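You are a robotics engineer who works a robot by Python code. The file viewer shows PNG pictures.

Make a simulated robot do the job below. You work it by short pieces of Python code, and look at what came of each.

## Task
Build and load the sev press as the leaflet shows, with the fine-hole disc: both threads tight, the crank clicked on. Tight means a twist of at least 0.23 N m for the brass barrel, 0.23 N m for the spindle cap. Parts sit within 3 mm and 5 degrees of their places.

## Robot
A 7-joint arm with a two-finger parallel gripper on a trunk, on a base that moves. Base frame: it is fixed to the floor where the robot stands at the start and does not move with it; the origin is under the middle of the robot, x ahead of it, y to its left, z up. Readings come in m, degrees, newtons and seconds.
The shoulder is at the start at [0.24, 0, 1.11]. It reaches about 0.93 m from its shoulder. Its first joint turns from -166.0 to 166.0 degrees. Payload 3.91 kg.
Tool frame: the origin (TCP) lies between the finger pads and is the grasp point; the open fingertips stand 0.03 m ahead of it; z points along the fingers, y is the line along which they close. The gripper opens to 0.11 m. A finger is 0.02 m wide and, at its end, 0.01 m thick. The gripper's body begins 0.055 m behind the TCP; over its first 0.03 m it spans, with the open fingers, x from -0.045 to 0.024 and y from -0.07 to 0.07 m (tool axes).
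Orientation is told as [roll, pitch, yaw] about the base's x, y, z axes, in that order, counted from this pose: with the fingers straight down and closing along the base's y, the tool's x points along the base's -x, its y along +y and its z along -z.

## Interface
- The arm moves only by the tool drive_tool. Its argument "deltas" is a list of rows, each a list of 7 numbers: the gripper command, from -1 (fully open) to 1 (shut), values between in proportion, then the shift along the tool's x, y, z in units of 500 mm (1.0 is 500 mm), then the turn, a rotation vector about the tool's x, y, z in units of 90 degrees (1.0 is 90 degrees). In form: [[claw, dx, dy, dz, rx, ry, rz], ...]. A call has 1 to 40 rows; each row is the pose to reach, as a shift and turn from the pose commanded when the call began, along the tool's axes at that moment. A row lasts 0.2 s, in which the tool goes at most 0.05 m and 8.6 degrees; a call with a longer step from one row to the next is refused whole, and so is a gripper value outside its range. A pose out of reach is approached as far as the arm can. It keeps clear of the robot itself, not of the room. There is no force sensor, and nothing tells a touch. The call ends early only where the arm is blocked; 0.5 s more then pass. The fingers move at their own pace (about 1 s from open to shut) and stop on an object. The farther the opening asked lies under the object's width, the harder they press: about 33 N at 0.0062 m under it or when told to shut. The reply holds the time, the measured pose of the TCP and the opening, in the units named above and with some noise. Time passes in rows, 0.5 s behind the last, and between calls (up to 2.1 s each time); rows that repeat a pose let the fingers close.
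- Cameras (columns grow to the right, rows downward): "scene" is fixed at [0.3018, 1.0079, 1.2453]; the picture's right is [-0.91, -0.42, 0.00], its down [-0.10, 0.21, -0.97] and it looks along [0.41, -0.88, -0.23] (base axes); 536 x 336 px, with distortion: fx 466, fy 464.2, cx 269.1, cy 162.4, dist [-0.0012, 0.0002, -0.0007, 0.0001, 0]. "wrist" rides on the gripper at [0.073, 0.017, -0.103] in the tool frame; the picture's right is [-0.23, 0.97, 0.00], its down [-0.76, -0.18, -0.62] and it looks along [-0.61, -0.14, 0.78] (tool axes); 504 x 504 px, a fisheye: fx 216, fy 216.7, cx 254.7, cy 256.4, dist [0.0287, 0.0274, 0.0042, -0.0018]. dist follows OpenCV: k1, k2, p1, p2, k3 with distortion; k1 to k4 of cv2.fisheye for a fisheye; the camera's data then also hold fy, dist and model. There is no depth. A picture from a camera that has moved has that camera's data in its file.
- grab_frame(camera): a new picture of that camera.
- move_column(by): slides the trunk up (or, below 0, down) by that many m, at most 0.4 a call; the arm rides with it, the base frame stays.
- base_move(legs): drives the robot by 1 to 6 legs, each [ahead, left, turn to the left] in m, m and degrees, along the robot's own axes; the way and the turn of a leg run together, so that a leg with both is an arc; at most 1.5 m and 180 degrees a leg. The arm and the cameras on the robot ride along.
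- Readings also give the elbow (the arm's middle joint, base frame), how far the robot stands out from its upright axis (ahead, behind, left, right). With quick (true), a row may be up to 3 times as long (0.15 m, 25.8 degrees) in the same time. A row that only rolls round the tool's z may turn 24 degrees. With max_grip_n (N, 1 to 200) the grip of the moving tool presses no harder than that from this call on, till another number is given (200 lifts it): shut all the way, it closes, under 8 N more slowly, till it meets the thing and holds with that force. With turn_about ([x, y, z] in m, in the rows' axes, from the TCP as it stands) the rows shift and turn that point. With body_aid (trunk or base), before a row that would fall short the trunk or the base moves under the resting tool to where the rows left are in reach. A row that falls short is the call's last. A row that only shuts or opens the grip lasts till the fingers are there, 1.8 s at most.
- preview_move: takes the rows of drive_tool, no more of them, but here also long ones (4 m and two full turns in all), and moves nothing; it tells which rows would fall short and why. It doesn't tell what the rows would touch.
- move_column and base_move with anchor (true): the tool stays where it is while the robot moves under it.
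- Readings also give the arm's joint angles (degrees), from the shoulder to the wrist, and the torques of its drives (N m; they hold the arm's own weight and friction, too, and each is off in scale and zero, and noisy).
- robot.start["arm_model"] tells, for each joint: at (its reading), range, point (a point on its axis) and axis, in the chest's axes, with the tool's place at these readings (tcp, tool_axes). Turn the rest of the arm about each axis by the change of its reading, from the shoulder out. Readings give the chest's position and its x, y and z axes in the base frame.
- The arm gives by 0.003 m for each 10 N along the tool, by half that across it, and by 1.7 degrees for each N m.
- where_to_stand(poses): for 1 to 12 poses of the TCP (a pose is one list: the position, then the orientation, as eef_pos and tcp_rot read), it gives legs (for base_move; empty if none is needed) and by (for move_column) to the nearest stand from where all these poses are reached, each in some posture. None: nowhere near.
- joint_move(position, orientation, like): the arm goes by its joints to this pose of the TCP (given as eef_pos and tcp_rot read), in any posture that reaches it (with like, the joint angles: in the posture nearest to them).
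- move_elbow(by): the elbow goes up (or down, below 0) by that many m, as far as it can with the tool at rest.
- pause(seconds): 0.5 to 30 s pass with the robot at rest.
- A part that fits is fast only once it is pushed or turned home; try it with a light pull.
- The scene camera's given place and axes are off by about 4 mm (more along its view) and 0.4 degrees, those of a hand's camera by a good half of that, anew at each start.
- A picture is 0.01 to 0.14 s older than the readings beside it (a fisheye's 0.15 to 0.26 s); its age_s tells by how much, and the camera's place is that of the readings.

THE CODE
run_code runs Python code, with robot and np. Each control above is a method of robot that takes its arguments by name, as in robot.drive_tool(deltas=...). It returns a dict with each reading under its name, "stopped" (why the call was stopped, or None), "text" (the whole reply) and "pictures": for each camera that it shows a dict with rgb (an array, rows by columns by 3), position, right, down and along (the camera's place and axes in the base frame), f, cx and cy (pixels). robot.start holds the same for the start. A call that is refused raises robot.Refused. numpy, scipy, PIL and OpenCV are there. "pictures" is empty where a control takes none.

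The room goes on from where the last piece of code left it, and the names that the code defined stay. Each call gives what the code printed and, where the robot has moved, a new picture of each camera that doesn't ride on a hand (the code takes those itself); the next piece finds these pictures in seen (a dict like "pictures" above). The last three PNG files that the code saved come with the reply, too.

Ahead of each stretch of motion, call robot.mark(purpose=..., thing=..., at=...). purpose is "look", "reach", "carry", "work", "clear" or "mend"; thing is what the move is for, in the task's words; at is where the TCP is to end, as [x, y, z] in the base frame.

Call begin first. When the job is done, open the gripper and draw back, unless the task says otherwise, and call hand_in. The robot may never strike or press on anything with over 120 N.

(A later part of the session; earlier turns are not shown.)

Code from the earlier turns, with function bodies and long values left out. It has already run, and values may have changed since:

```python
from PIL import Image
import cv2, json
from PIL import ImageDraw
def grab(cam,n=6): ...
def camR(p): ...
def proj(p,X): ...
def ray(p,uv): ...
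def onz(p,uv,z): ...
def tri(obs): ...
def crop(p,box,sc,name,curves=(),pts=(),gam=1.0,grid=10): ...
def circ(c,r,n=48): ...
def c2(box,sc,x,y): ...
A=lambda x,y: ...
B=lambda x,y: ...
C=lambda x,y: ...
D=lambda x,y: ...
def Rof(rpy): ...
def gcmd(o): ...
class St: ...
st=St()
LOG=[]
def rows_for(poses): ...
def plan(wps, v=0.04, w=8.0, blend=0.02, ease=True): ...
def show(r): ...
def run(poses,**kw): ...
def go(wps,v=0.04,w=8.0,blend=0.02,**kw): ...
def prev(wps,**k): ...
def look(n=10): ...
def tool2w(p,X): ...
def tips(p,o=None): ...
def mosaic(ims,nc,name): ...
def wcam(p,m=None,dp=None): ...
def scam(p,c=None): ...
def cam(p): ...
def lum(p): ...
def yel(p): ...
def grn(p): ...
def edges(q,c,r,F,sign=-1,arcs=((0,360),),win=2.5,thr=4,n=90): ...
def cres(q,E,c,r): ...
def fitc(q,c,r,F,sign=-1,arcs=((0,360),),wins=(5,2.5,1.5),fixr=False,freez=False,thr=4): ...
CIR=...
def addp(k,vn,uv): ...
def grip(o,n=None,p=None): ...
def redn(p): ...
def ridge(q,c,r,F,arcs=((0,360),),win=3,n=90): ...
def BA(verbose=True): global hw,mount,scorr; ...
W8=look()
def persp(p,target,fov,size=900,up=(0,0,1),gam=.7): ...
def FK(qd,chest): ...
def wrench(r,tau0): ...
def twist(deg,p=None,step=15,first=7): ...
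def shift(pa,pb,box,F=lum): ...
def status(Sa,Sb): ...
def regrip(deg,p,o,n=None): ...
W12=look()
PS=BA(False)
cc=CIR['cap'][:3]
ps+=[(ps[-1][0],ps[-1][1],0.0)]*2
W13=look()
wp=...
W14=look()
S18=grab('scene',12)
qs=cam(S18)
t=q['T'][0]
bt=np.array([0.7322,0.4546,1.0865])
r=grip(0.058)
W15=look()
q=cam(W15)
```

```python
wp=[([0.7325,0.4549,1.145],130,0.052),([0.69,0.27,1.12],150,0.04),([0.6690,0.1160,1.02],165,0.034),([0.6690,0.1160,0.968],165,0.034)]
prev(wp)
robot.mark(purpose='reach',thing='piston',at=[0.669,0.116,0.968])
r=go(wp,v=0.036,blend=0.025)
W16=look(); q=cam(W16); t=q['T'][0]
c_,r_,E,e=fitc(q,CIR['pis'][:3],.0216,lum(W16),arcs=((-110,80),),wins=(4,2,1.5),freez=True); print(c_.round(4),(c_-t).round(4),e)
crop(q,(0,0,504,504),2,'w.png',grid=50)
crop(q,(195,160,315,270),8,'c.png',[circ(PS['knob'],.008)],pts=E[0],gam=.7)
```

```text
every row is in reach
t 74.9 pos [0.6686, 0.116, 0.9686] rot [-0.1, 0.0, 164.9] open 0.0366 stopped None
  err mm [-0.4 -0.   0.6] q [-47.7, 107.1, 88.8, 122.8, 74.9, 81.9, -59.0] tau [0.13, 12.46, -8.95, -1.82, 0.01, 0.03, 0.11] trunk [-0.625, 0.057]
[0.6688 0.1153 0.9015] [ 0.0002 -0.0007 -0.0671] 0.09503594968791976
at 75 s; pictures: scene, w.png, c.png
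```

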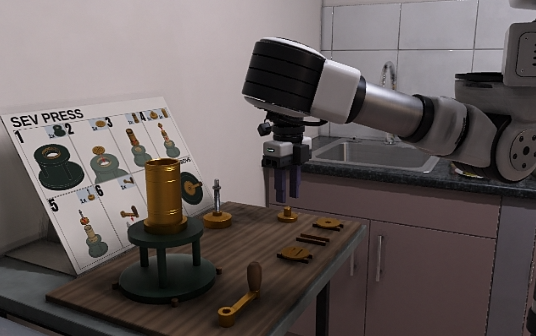

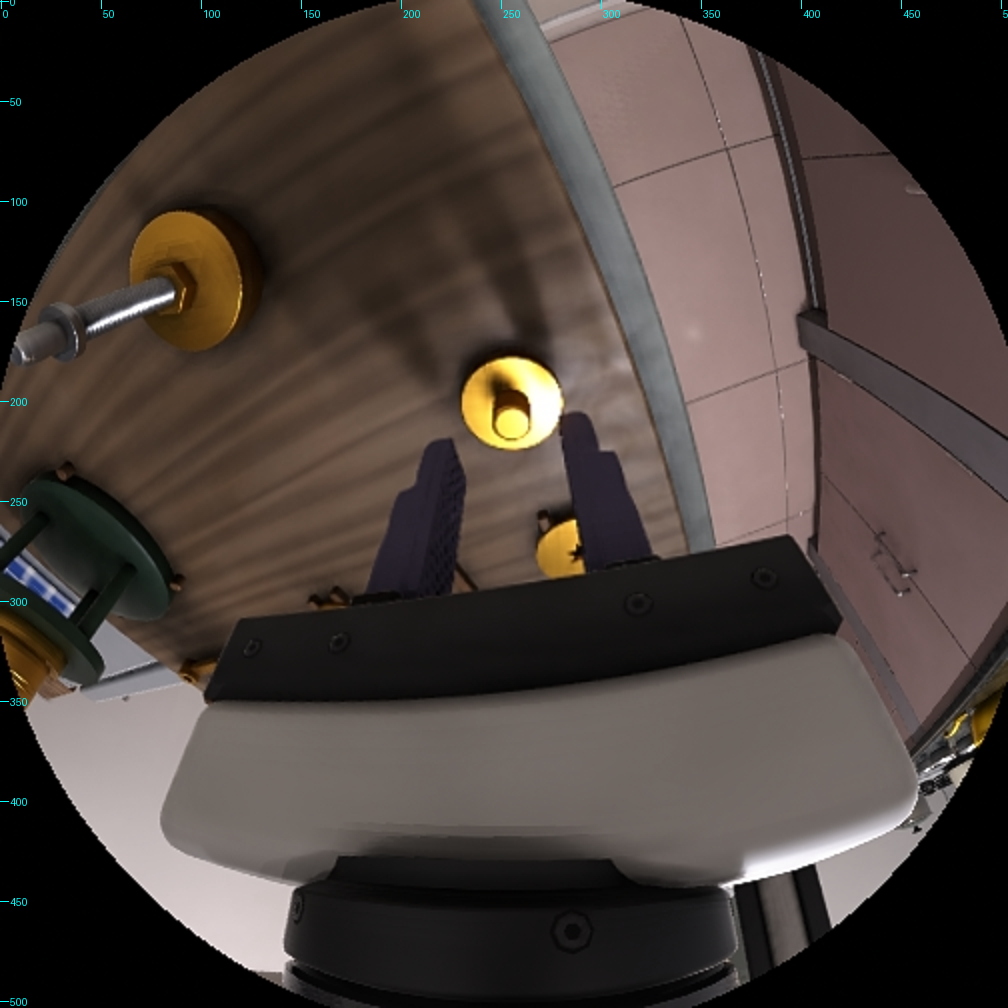

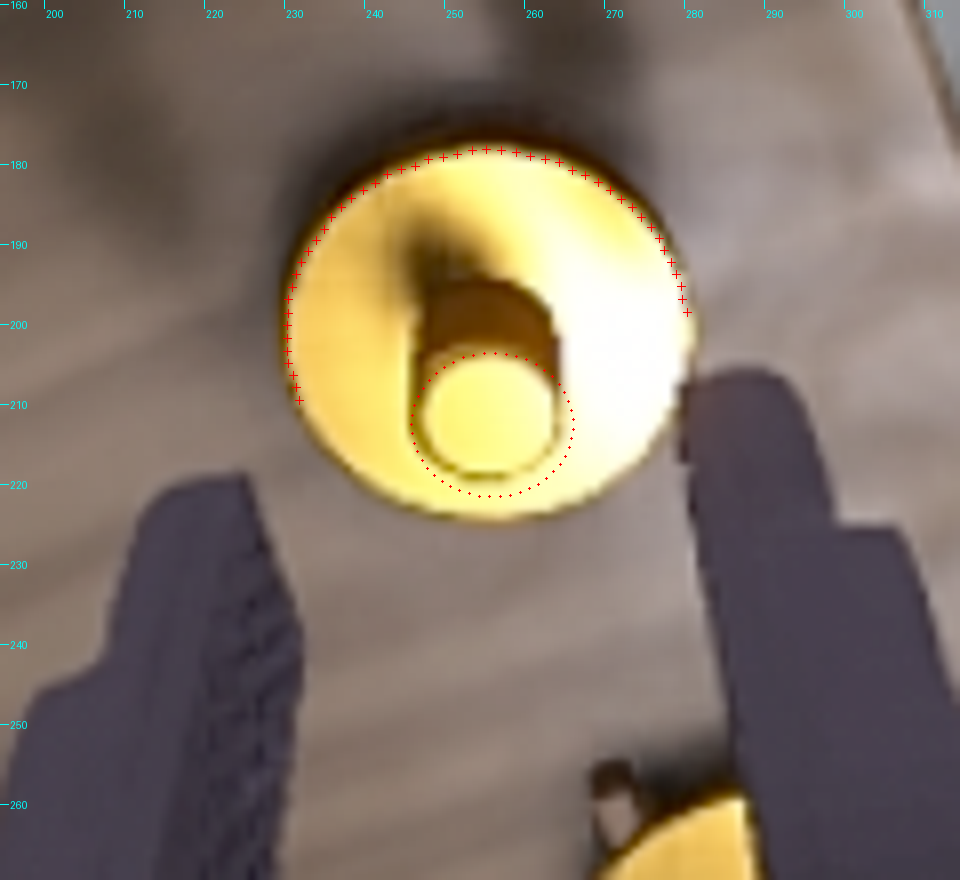

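```python
robot.mark(purpose='reach',thing='piston',at=[0.6692,0.1153,0.9415])
ps=plan([([0.6692,0.1153,0.9415],None,0.028)],v=0.014)
ps+=[(ps[-1][0],ps[-1][1],0.0)]*2
r=run(ps,max_grip_n=10)
W17=look(); q=cam(W17); t,Rr=q['T']
c_,r_,E,e=fitc(q,np.r_[t[:2],.9015],.0216,lum(W17),arcs=((-70,45),(125,200)),wins=(4,2,1.5),freez=True); print(c_.round(4),(Rr.T@(c_-t)).round(4),e)
crop(q,(195,160,315,270),7,'c.png',pts=E[0],gam=.7)
```

```text
t 78.0 pos [0.669, 0.1146, 0.9431] rot [-0.1, 0.0, 164.9] open 0.0153 stopped None
  err mm [-0.2 -0.7  1.6] q [-47.0, 105.5, 92.1, 123.4, 78.1, 79.9, -59.9] tau [0.55, 12.65, -8.76, -1.63, 0.03, 0.05, 0.09] trunk [-0.625, 0.057]
[0.6699 0.1143 0.9036] [0.001  0.0001 0.0395] 0.1990247940456919
at 78 s; pictures: scene, c.png
```

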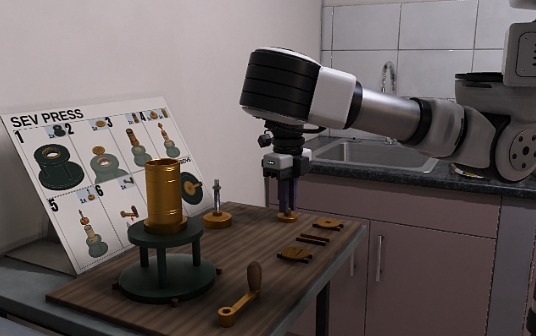

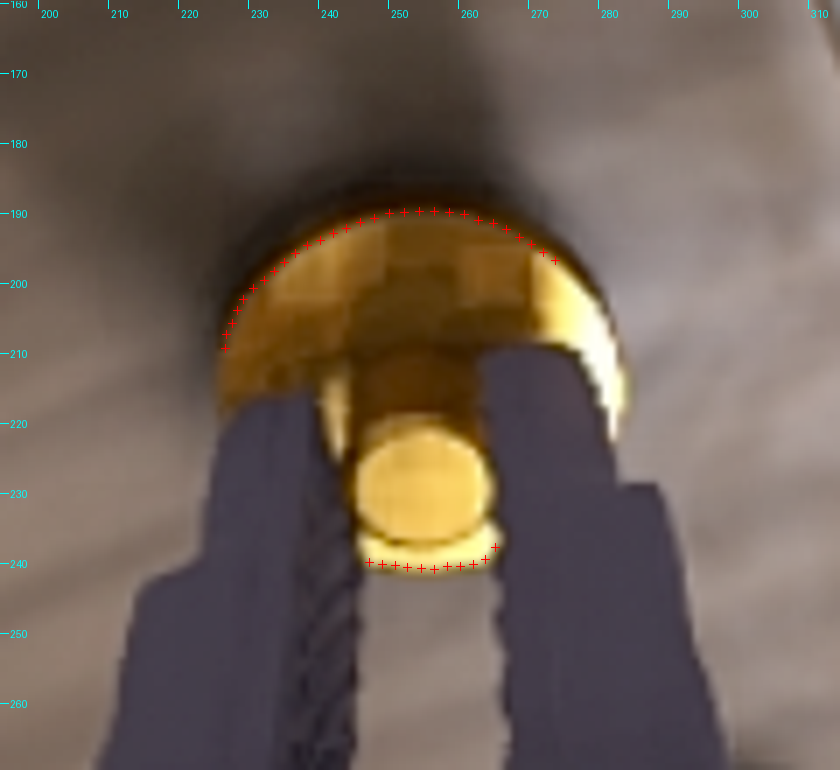

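```python
wp=[([0.6692,0.1153,1.02],168,None),([0.70,0.29,1.165],195,None),([0.7325,0.4550,1.17],218,None),([0.7325,0.4550,1.142],218,None)]
prev(wp)
robot.mark(purpose='carry',thing='piston',at=[0.7325,0.4550,1.142])
r=go(wp,v=0.034,blend=0.025)
W18=look(); S20=grab('scene',12); q=cam(W18); qs=cam(S20); t,Rr=q['T']
bt=np.array([0.7322,0.4546,1.0855])
crop(q,(205,160,305,260),10,'c.png',[circ(bt,.0225),circ(t-[0,0,.040],.0216)],gam=.7)
crop(qs,(130,120,195,180),15,'a.png',[circ(bt,.026),circ(t-[0,0,.040],.0216),circ(t-[0,0,.0495],.0216)],gam=.7)
```

```text
every row is in reach
t 81.8 pos [0.7321, 0.4546, 1.142] rot [0.1, -0.3, -142.1] open 0.0153 stopped None
  err mm [-0.4 -0.4  0. ] q [-76.1, 111.8, 75.8, 88.9, 67.6, 103.7, -56.2] tau [0.36, 16.14, -9.69, -2.41, 0.03, 0.02, 0.06] trunk [-0.625, 0.057]
at 82 s; pictures: scene, c.png, a.png
```

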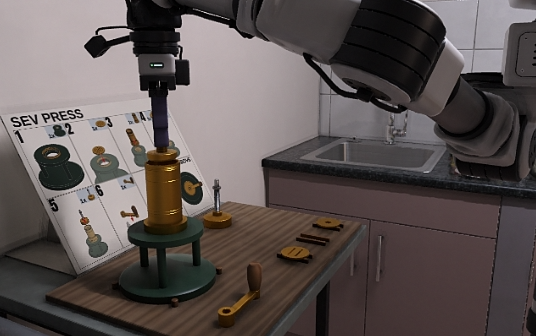

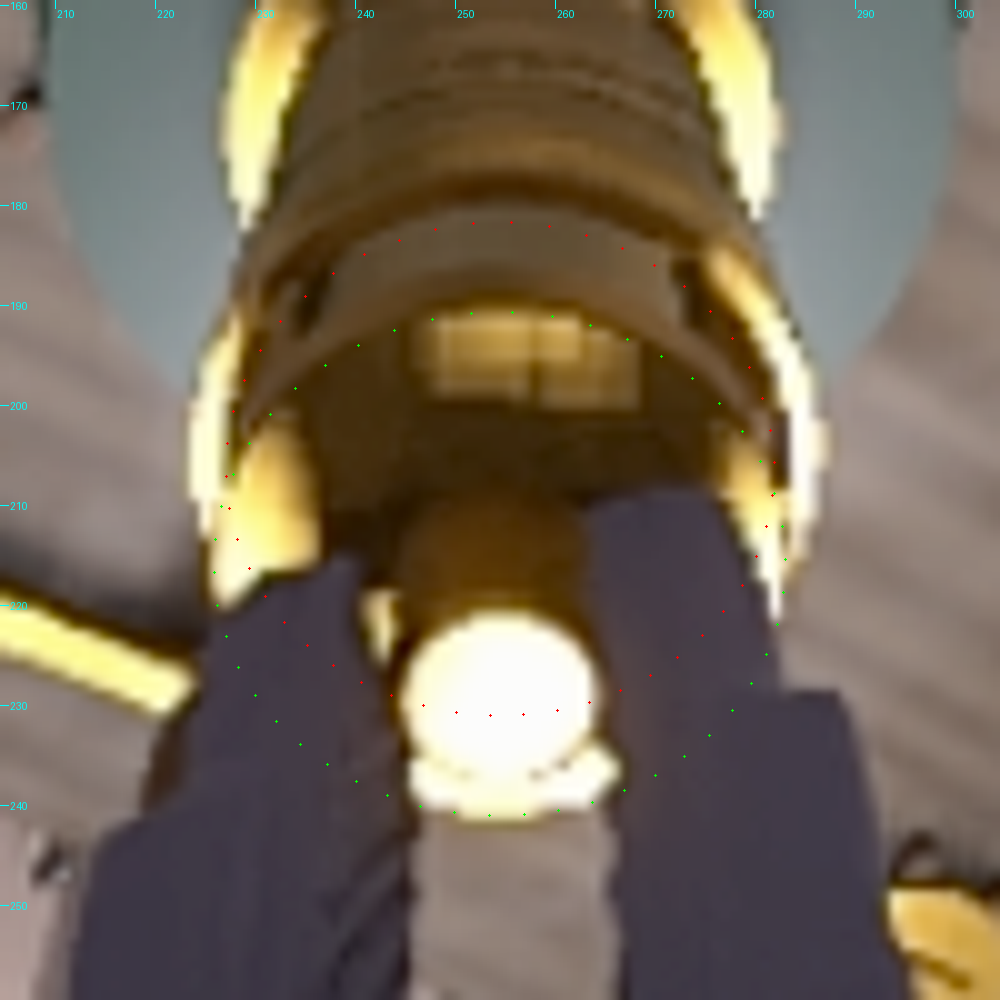

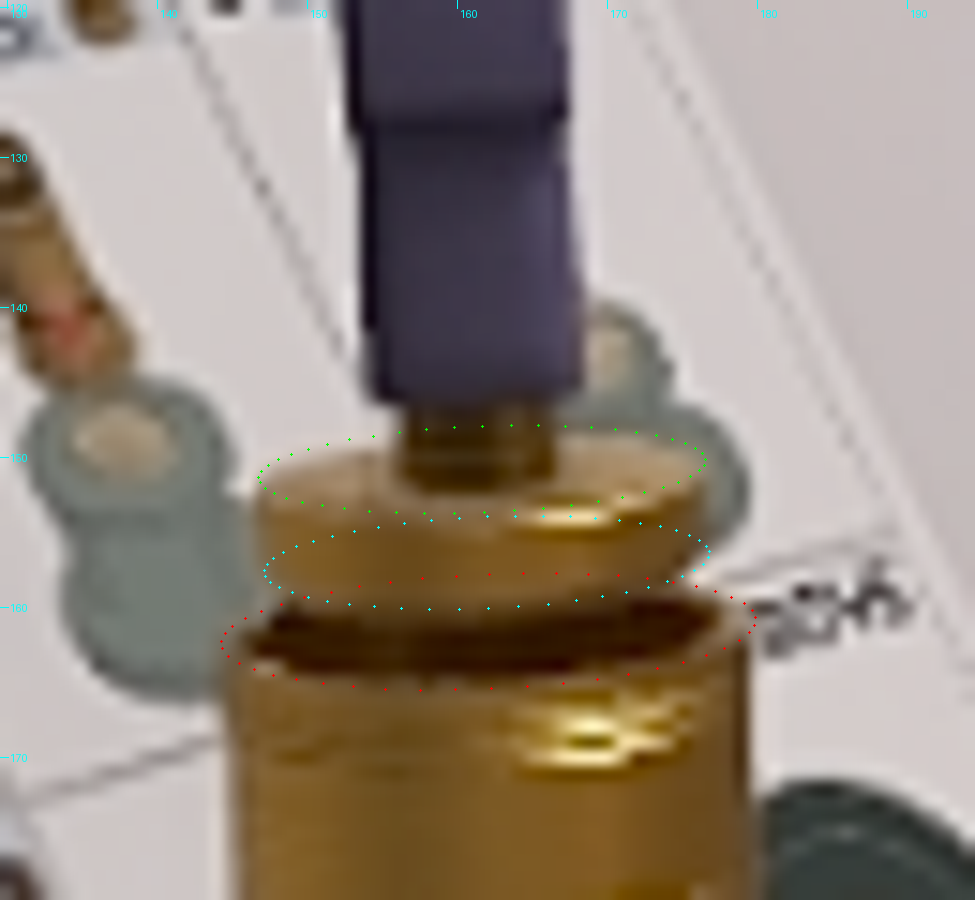

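```python
tau0=np.array(r['joint torques'])
robot.mark(purpose='carry',thing='piston',at=[0.7324,0.4551,1.119])
r=go([([0.7324,0.4551,1.119],None,None)],v=0.007)
wr=wrench(r,tau0); print(wr)
if wr[2]>-3.5:
    robot.mark(purpose='clear',thing='piston',at=[0.7324,0.4551,1.119])
    r=grip(0.034)
W19=look(); S21=grab('scene',12); q=cam(W19); qs=cam(S21); t,Rr=q['T']
crop(q,(205,160,305,260),10,'c.png',[circ(bt,.0225),circ([bt[0],bt[1],1.0645],.0216),circ([bt[0],bt[1],1.0825],.007)],gam=.7)
crop(qs,(130,130,195,180),15,'a.png',[circ([bt[0],bt[1],1.0825],.007)],gam=.7)
```

```text
t 83.2 pos [0.7319, 0.4548, 1.1191] rot [0.1, -0.3, -142.2] open 0.0153 stopped None
  err mm [-0.5 -0.3  0.1] q [-76.7, 110.1, 77.2, 91.2, 68.9, 101.6, -56.8] tau [0.78, 15.76, -9.6, -2.44, 0.05, -0.01, 0.04] trunk [-0.625, 0.057]
[ 1.48 -0.09 -0.39  0.01  0.27  0.02]
t 84.0 pos [0.732, 0.4548, 1.1191] rot [0.1, -0.3, -142.2] open 0.0346 stopped None
  err mm [-0.4 -0.3  0.1] q [-76.6, 110.1, 77.2, 91.2, 68.9, 101.6, -56.8] tau [0.57, 15.73, -9.12, -2.48, 0.01, 0.04, 0.08] trunk [-0.625, 0.057]
at 84 s; pictures: scene, c.png, a.png
```

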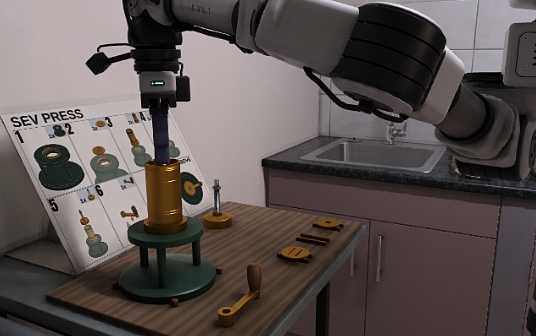

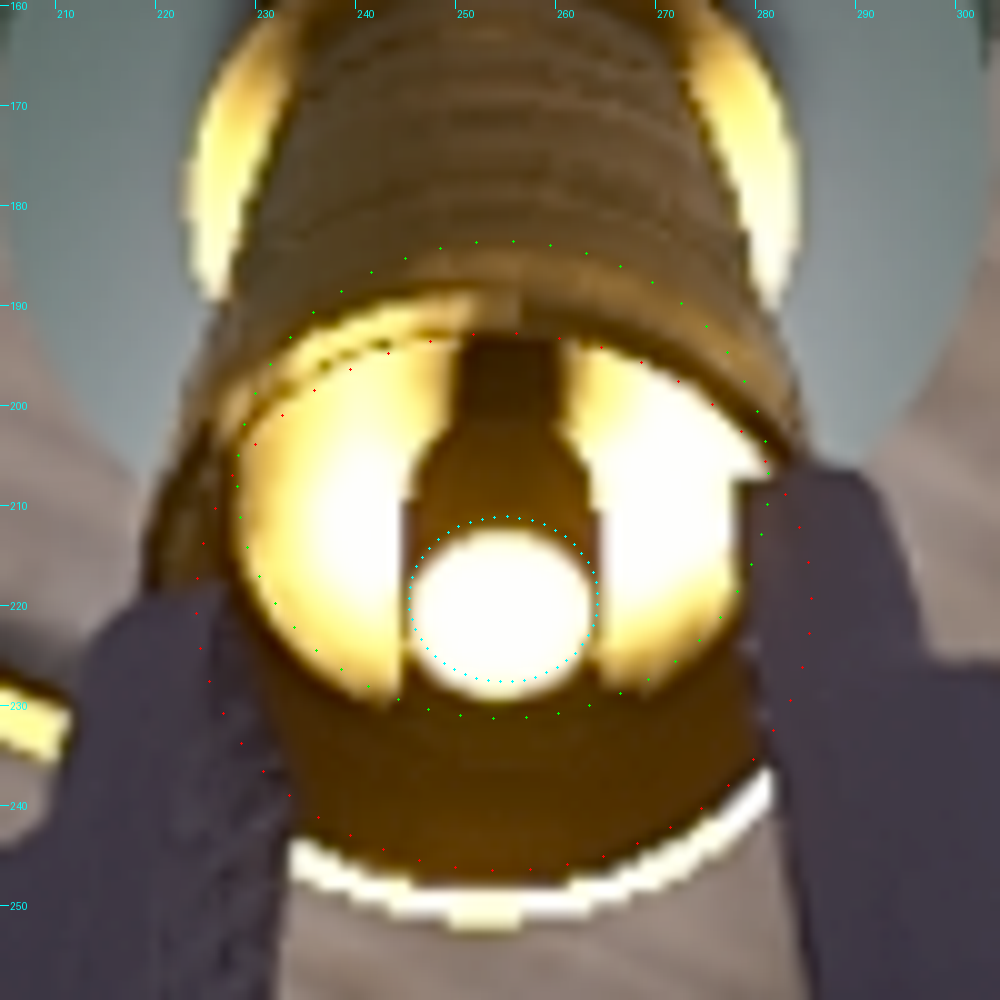

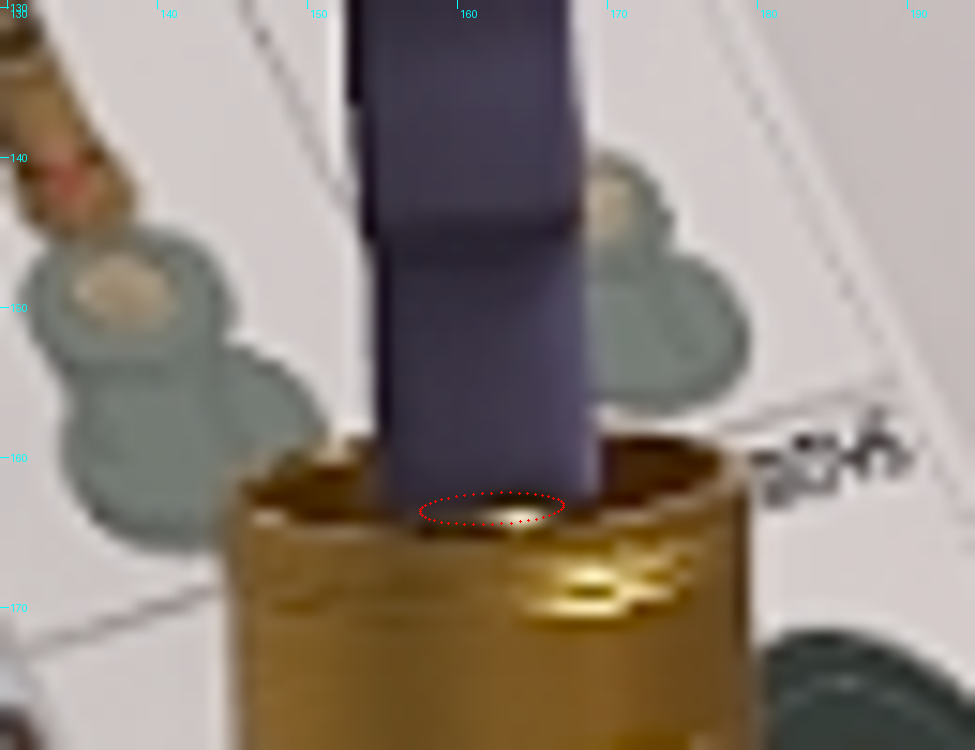

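```python
def ortho(p,c,half,size=600,gam=.7,marks=()):
    q=cam(p); g=np.linspace(-half,half,size); X,Y=np.meshgrid(g,-g)
    Pw=np.stack([c[0]+X,c[1]+Y,np.full_like(X,c[2])],-1).reshape(-1,3)
    uv=proj(q,Pw).astype(np.float32).reshape(size,size,2)
    im=Image.fromarray((255*(cv2.remap(p['rgb'],uv[...,0],uv[...,1],cv2.INTER_CUBIC)/255.)**gam).astype(np.uint8)); d=ImageDraw.Draw(im)
    for m in marks:
        x=(m[0]-c[0]+half)/2/half*size;y=(half-(m[1]-c[1]))/2/half*size; d.ellipse([x-2,y-2,x+2,y+2],fill='red')
    return im
hc=np.r_[cc[:2],.9155]
mosaic([ortho(p,hc,.02,500,marks=circ(hc,.0105,12)) for p in (W8,W12,W16)],3,'a.png')
qs=cam(S18); t,Rr=cam(W14)['T']
crop(qs,(105,30,205,125),10,'b.png',[tool2w(W14,[[x,y,z] for x in (-.01,0,.01) for y in np.linspace(-.07,.07,15) for z in (-.055,)]),tool2w(W14,[[x,y,.03] for x in (-.01,.01) for y in (-.03,-.021,.021,.03)])],gam=.5)
```

```text
at 84 s; pictures: a.png, b.png
```

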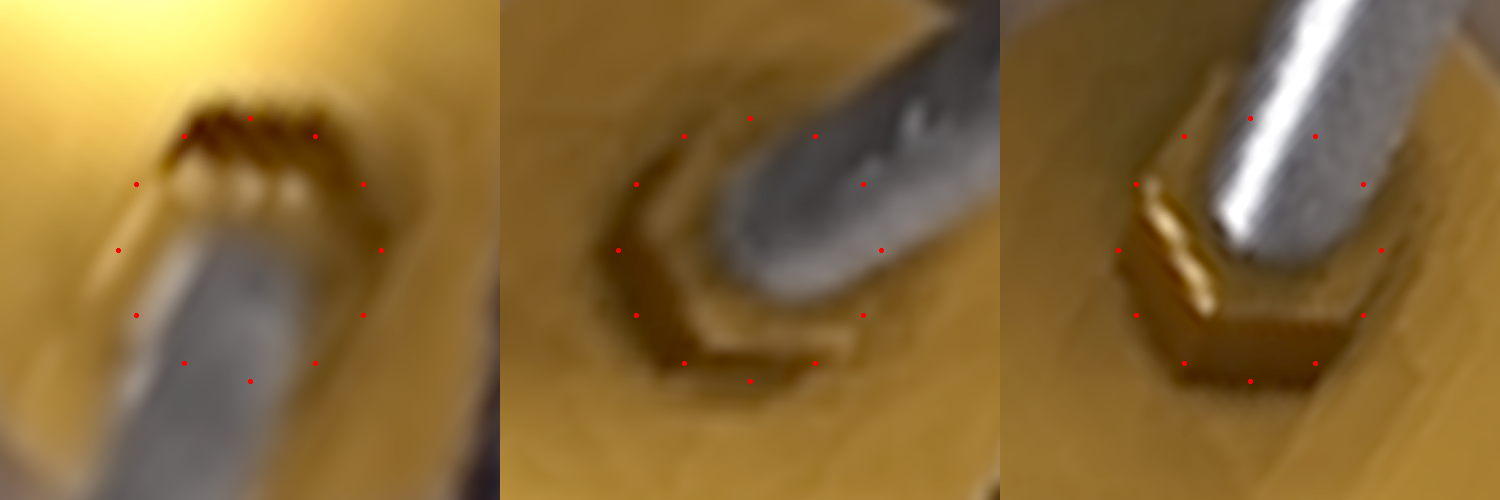

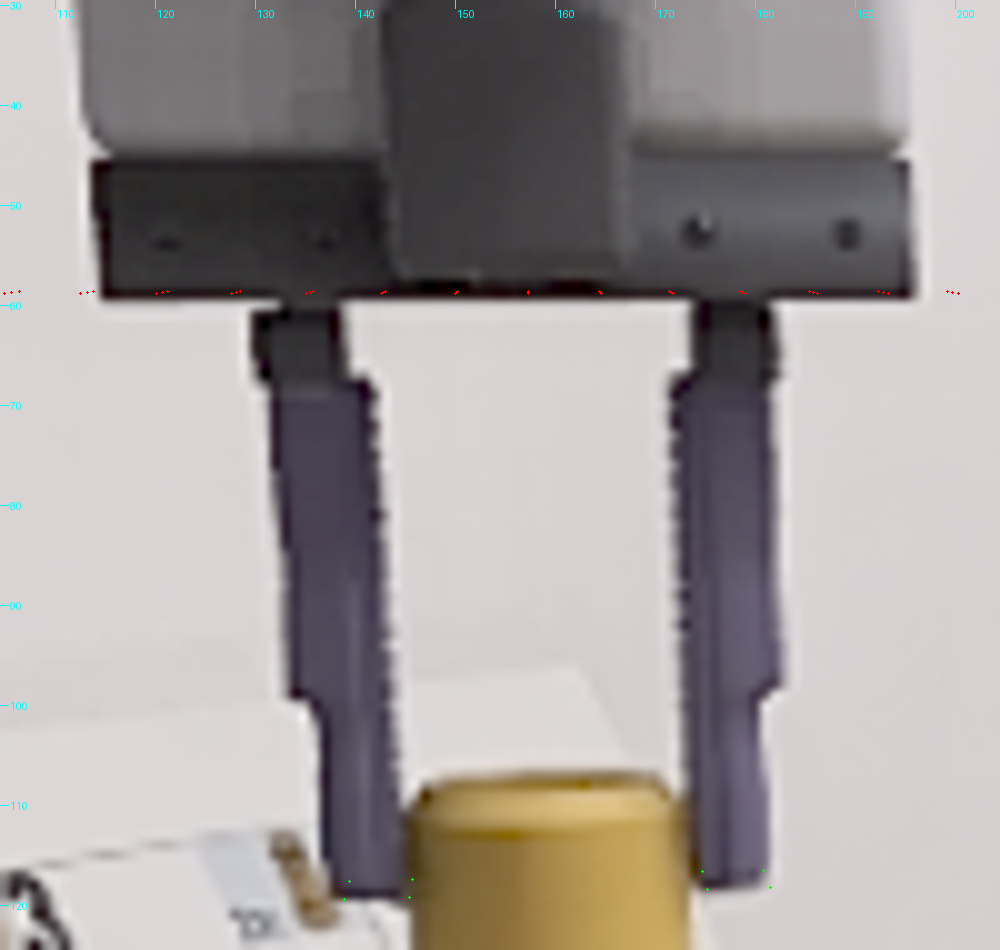

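```python
wp=[([0.7324,0.4551,1.145],220,0.04),([0.775,0.28,1.125],232,None),([0.7925,0.2040,1.07],237.5,None),([0.7925,0.2040,0.968],237.5,0.036)]
prev(wp)
robot.mark(purpose='reach',thing='spindle cap',at=[0.7925,0.204,0.968])
r=go(wp,v=0.032,blend=0.022)
W20=look(); S22=grab('scene',12); q=cam(W20); t,Rr=q['T']
c_,r_,E,e=fitc(q,CIR['cap'][:3],CIR['cap'][3],lum(W20),sign=0,arcs=((-25,150),),wins=(4,2,1.5),fixr=True); print(c_.round(4),(c_-t).round(4),e)
crop(q,(195,155,315,305),8,'c.png',pts=E[0],gam=.7)
ortho(W20,np.r_[c_[:2],.917],.02,600,marks=circ(np.r_[c_[:2],.917],.0108,12)).save('a.png')
```

```text
every row is in reach
t 87.8 pos [0.791, 0.2035, 0.9689] rot [0.0, 0.4, -122.7] open 0.037 stopped None
  err mm [-1.5 -0.5  0.9] q [-48.8, 104.9, 93.2, 100.6, 76.2, 84.4, -107.9] tau [0.44, 15.74, -9.77, -2.07, -0.03, 0.12, 0.1] trunk [-0.625, 0.057]
[0.7924 0.2025 0.9087] [ 0.0014 -0.001  -0.0602] 0.19665973546719961
at 88 s; pictures: scene, c.png, a.png
```

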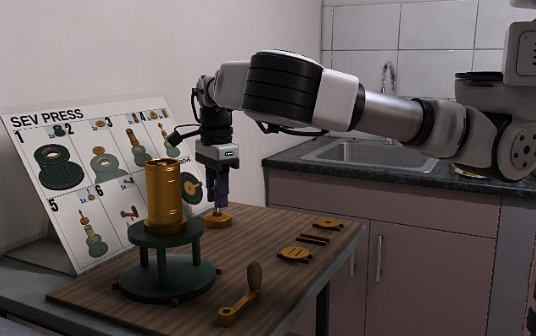

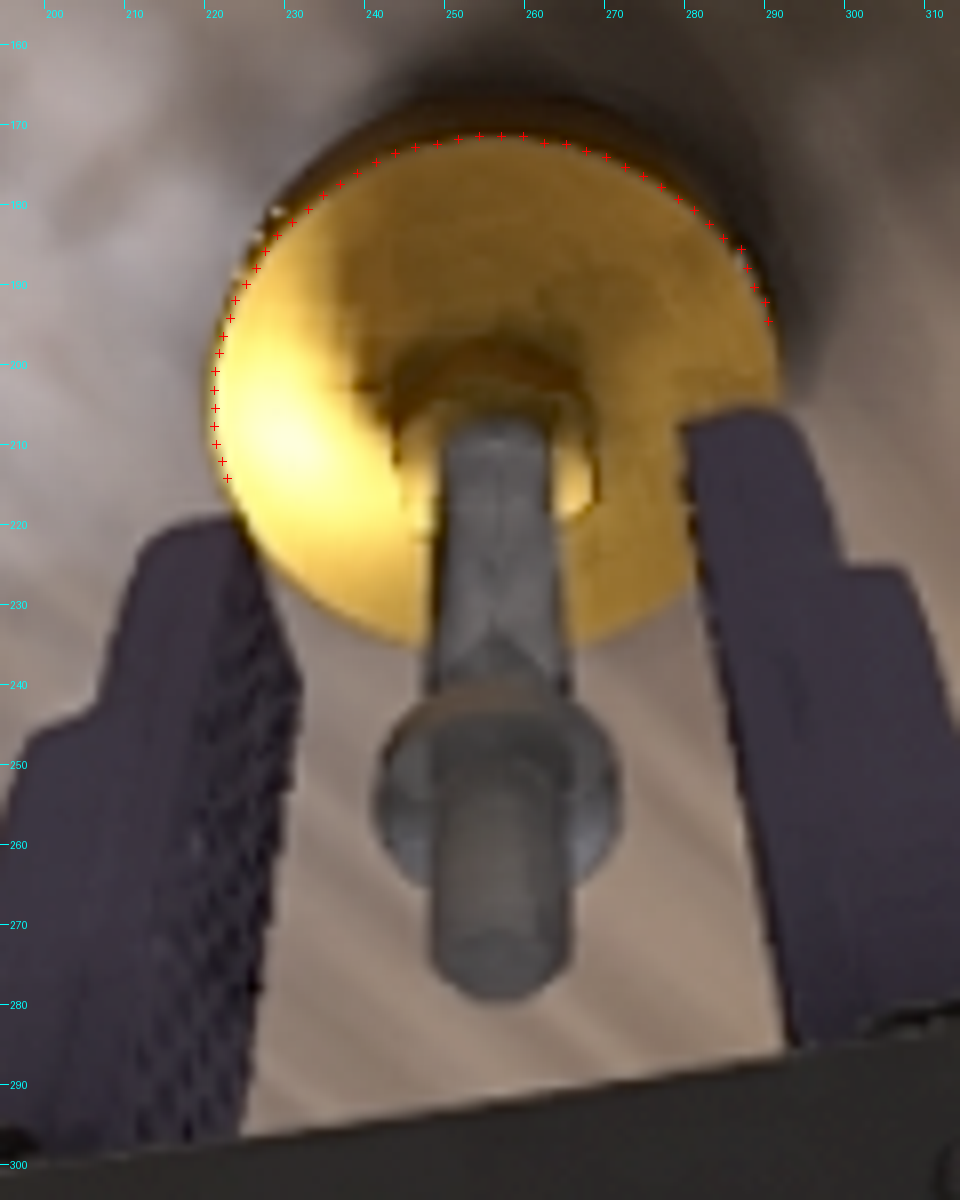

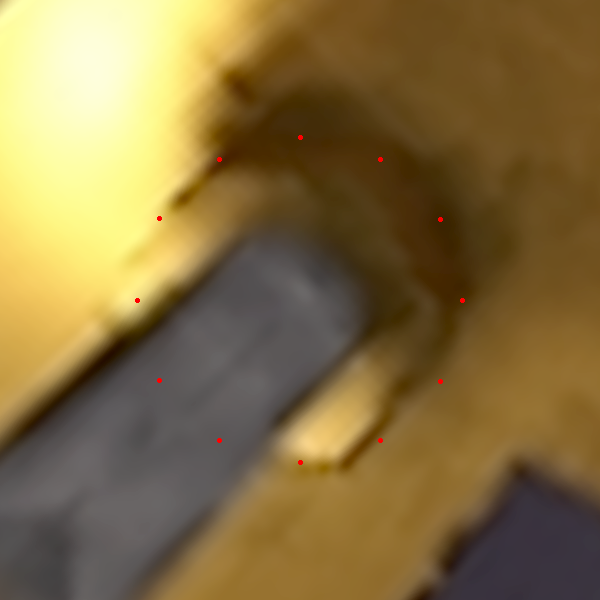

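```python
tau0=np.array(r['joint torques'])
robot.mark(purpose='reach',thing='spindle cap',at=[0.7937,0.2031,0.9393])
ps=plan([([0.7937,0.2031,0.9393],None,0.030)],v=0.012)
ps+=[(ps[-1][0],ps[-1][1],0.0)]*2
r=run(ps,max_grip_n=200); print(wrench(r,tau0))
W21=look(); S23=grab('scene',12); q=cam(W21); t,Rr=q['T']
c_,r_,E,e=fitc(q,np.r_[t[:2],CIR['cap'][2]],CIR['cap'][3],lum(W21),sign=0,arcs=((-15,135),),wins=(4,2,1.5),freez=True); print(c_.round(4),(Rr.T@(c_-t)).round(4),e)
crop(q,(195,165,315,305),8,'c.png',pts=E[0],gam=.7)
crop(cam(S23),(195,160,245,235),12,'a.png',gam=.6)
```

```text
t 89.7 pos [0.7919, 0.2023, 0.944] rot [0.1, 0.3, -122.7] open 0.0215 stopped None
  err mm [-1.8 -0.8  4.7] q [-48.2, 103.1, 95.4, 100.5, 78.1, 82.6, -108.1] tau [1.31, 12.63, -6.35, -1.28, 0.01, -0.35, 0.12] trunk [-0.625, 0.057]
[ 1.23 -1.66 -9.98  0.02 -0.07 -0.02]
[0.7919 0.2016 0.9081] [-0.0008  0.0003  0.0359] 0.11551754920221444
at 90 s; pictures: scene, c.png, a.png
```

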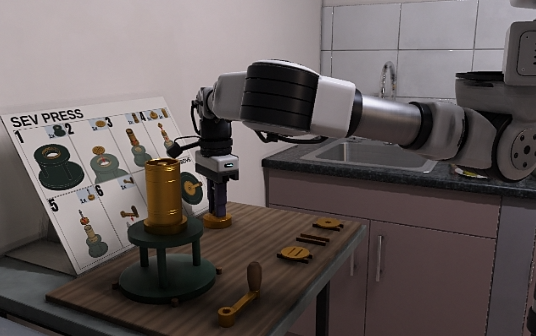

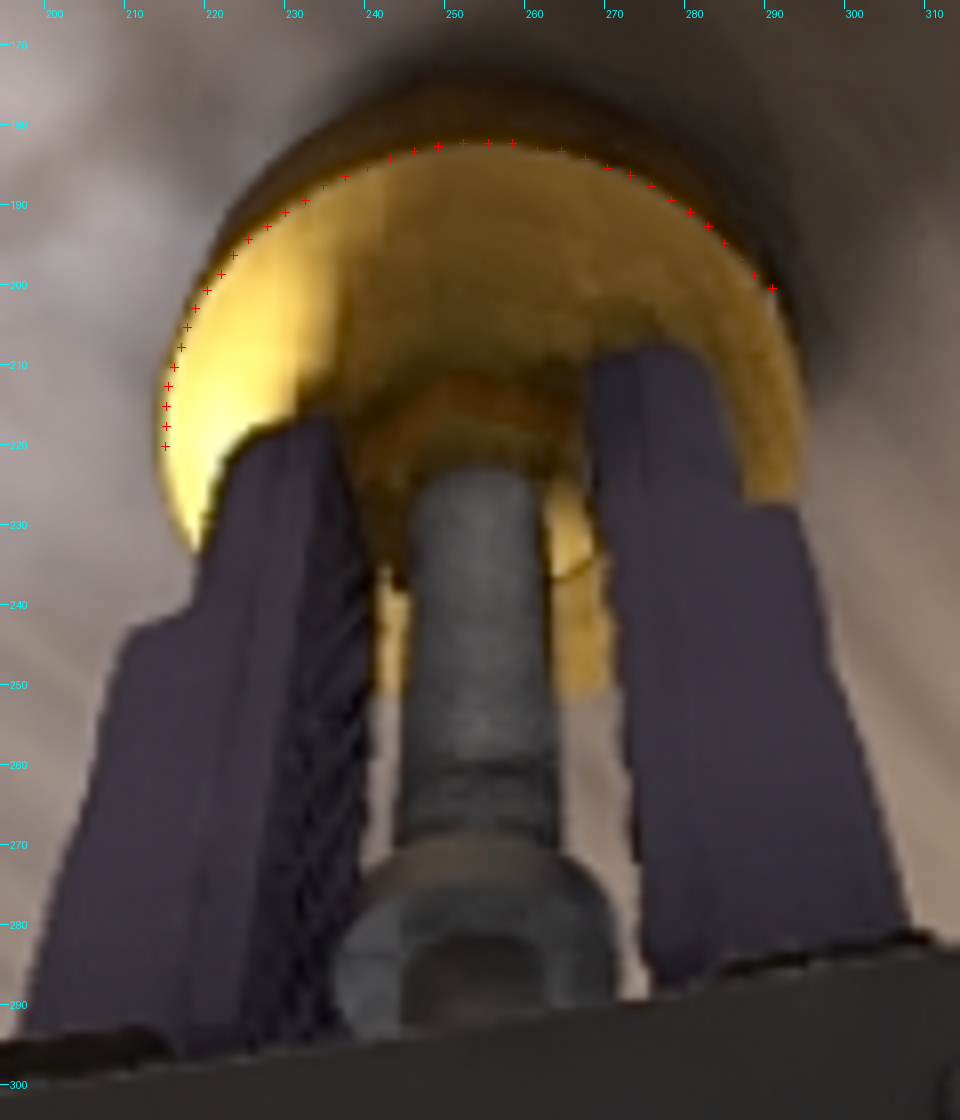

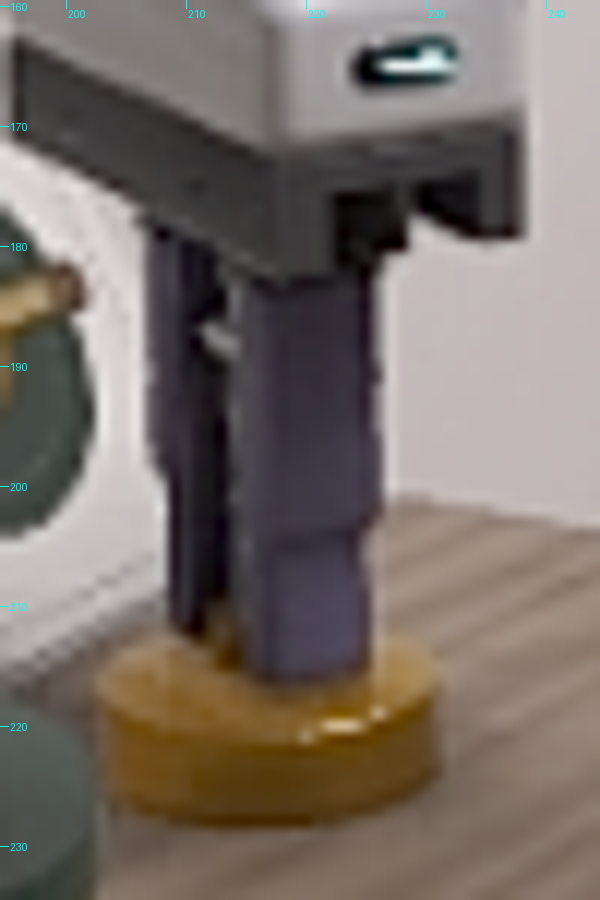

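```python
robot.mark(purpose='mend',thing='spindle cap',at=[0.7937,0.2031,0.9393])
r=grip(0.029); print(wrench(r,tau0))
W22=look(); S24=grab('scene',12); q=cam(W22); t,Rr=q['T']
c_,r_,E,e=fitc(q,np.r_[t[:2],CIR['cap'][2]],CIR['cap'][3],lum(W22),sign=0,arcs=((-15,135),),wins=(4,2,1.5),freez=True); print(c_.round(4),(Rr.T@(c_-t)).round(4),e)
mosaic([crop(q,(195,165,315,305),6,None,pts=E[0],gam=.7),crop(cam(S24),(195,160,245,235),11,None,gam=.6)],2,'a.png')
```

```text
t 90.9 pos [0.7922, 0.2032, 0.9432] rot [0.0, 0.2, -122.7] open 0.0288 stopped None
  err mm [-1.5  0.1  3.9] q [-48.3, 103.1, 95.4, 100.7, 78.2, 82.4, -108.3] tau [0.64, 12.64, -6.83, -0.99, 0.17, -0.33, 0.05] trunk [-0.625, 0.057]
[-1.51 -0.47 -9.48 -0.13 -0.76  0.05]
[0.7925 0.2022 0.9071] [-0.0008  0.0008  0.0361] 0.20292434187414912
at 91 s; pictures: scene, a.png
```

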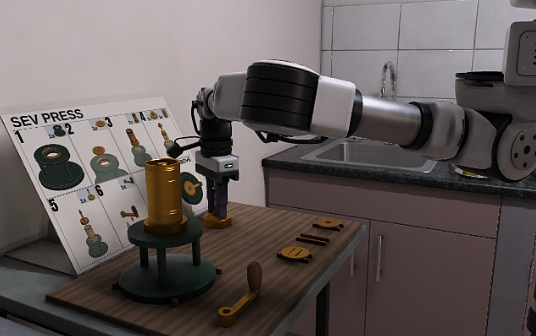

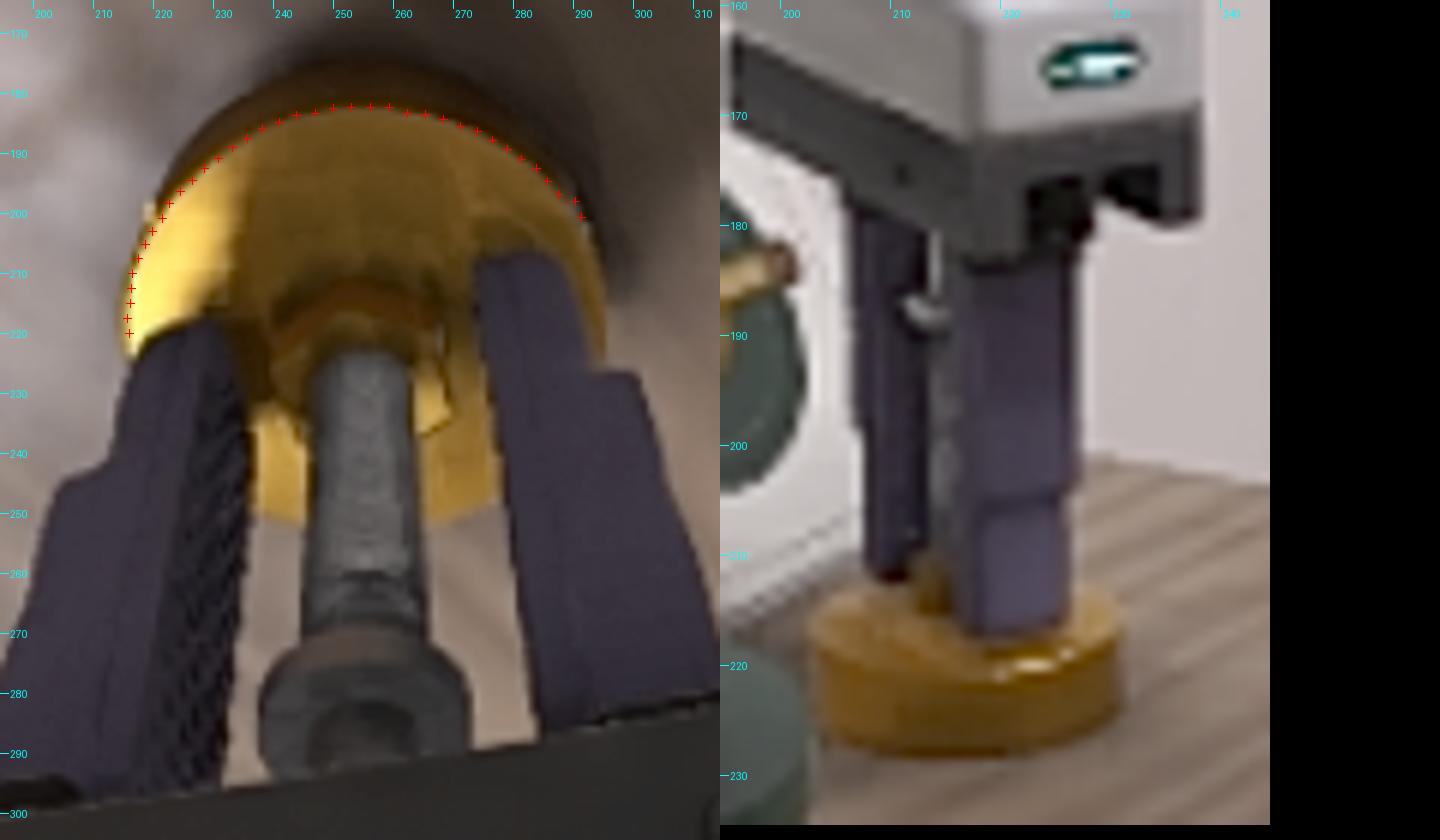

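```python
robot.mark(purpose='reach',thing='spindle cap',at=[0.7936,0.2025,0.9422])
pp=np.array([0.7936,0.2025,0.9422])
r=run([(pp,st.rpy,0.029),(pp,st.rpy,0.0),(pp,st.rpy,0.0)]); print(wrench(r,tau0))
wp=[([0.7936,0.2025,1.02],242,None),([0.775,0.29,1.17],280,None),([0.7325,0.4550,1.175],316,None),([0.7325,0.4550,1.146],320,None)]
prev(wp)
if r['opening']>0.02:
    robot.mark(purpose='carry',thing='spindle cap',at=[0.7325,0.4550,1.146])
    r=go(wp,v=0.028,blend=0.025)
W23=look(); S25=grab('scene',12); q=cam(W23); qs=cam(S25); t,Rr=q['T']
c_,r_,E,e=fitc(q,t-[0,0,.036],CIR['cap'][3],lum(W23),sign=0,arcs=((65,220),),wins=(4,2,1.5),freez=True); print(c_.round(4),(Rr.T@(c_-t)).round(4),e)
crop(q,(195,135,315,305),7,'c.png',[circ(np.r_[bt[:2],.9935],.033),circ(np.r_[bt[:2],.9815],.058)],pts=E[0],gam=.7)
crop(qs,(125,80,200,180),12,'a.png',[circ(bt,.026),circ(t-[0,0,.036],.030),circ(t-[0,0,.052],.030)],gam=.7)
```

```text
t 92.0 pos [0.7932, 0.2018, 0.9434] rot [0.0, 0.0, -122.7] open 0.0213 stopped None
  err mm [-0.4 -0.7  1.2] q [-48.2, 103.1, 95.3, 100.4, 77.8, 82.5, -108.0] tau [1.22, 14.52, -8.55, -1.67, -0.22, 0.23, 0.14] trunk [-0.625, 0.057]
[ 1.15 -1.48 -3.15  0.26  0.46 -0.04]
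every row is in reach
t 96.2 pos [0.7324, 0.4543, 1.1471] rot [-0.2, -0.2, -40.1] open 0.0213 stopped None
  err mm [-0.1 -0.7  1.1] q [-77.0, 115.3, 78.9, 88.7, 64.3, 100.4, -156.6] tau [0.97, 16.3, -9.55, -3.51, -0.01, 0.17, 0.13] trunk [-0.625, 0.057]
[0.7328 0.4537 1.1105] [-0.0006 -0.0001  0.0366] 0.21000773492183952
at 96 s; pictures: scene, c.png, a.png
```

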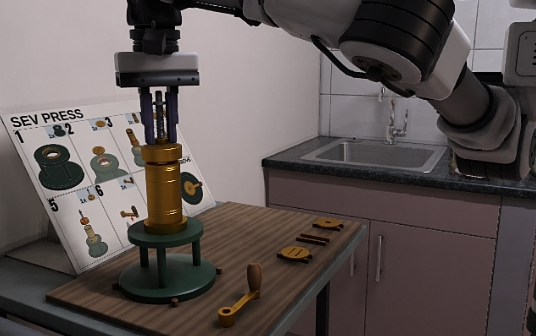

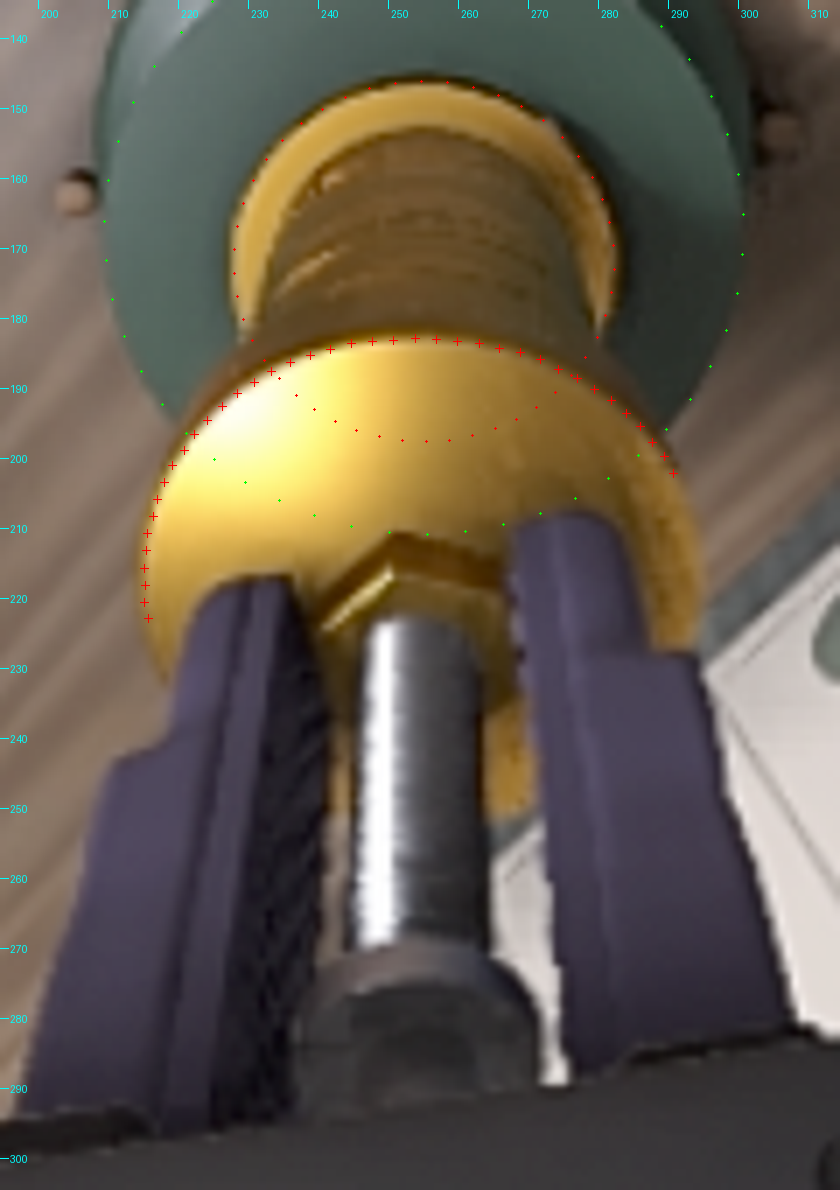

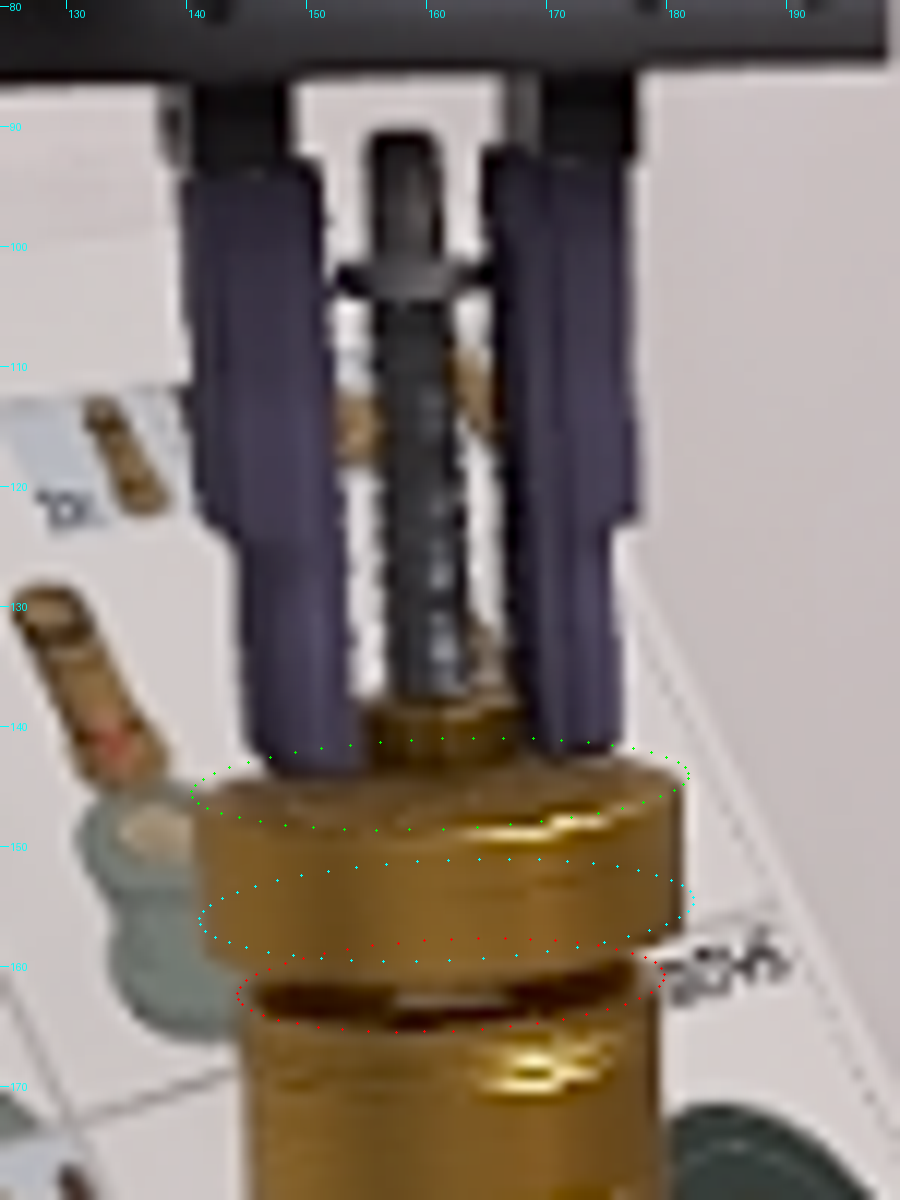

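```python
col,r_,E2,e=fitc(q,np.r_[bt[:2],.9935],.0333,lum(W23),sign=-1,arcs=((60,230),),wins=(2,1.5),fixr=True); print('collar',col.round(4),e,'cap-collar',((c_-col)*1e3).round(1))
tauD=np.array(r['joint torques'])
robot.mark(purpose='carry',thing='spindle cap',at=[0.7321,0.4557,1.1295])
r=go([([0.7321,0.4557,1.139],None,None),([0.7321,0.4557,1.1295],None,None)],v=0.006,blend=0.002); print(wrench(r,tauD))
W24=look(); S26=grab('scene',12); q=cam(W24); qs=cam(S26); t,Rr=q['T']
c_,r_,E,e=fitc(q,t-[0,0,.036],CIR['cap'][3],lum(W24),sign=0,arcs=((65,220),),wins=(4,2,1.5),freez=True); print(c_.round(4),(Rr.T@(c_-t)).round(4),e)
crop(qs,(125,90,200,190),12,'a.png',[circ(bt,.026),circ(np.r_[bt[:2],1.0935],.030),circ(np.r_[bt[:2],1.0775],.030)],gam=.7)
```

```text
collar [0.7327 0.4538 0.9935] 0.1009809580743131 cap-collar [  0.2  -0.2 117. ]
t 97.5 pos [0.7333, 0.4548, 1.1327] rot [0.0, -0.5, -40.1] open 0.0213 stopped None
  err mm [ 1.2 -0.9  3.2] q [-77.4, 114.4, 79.6, 90.1, 65.0, 99.1, -157.0] tau [-0.42, 12.76, -5.8, -2.05, 0.28, 0.46, 0.09] trunk [-0.625, 0.057]
[ -3.68   1.13 -10.94   0.11  -0.58   0.04]
[0.734  0.4541 1.0958] [-0.0007 -0.0001  0.0369] 0.2209365975008511
at 98 s; pictures: scene, a.png
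```

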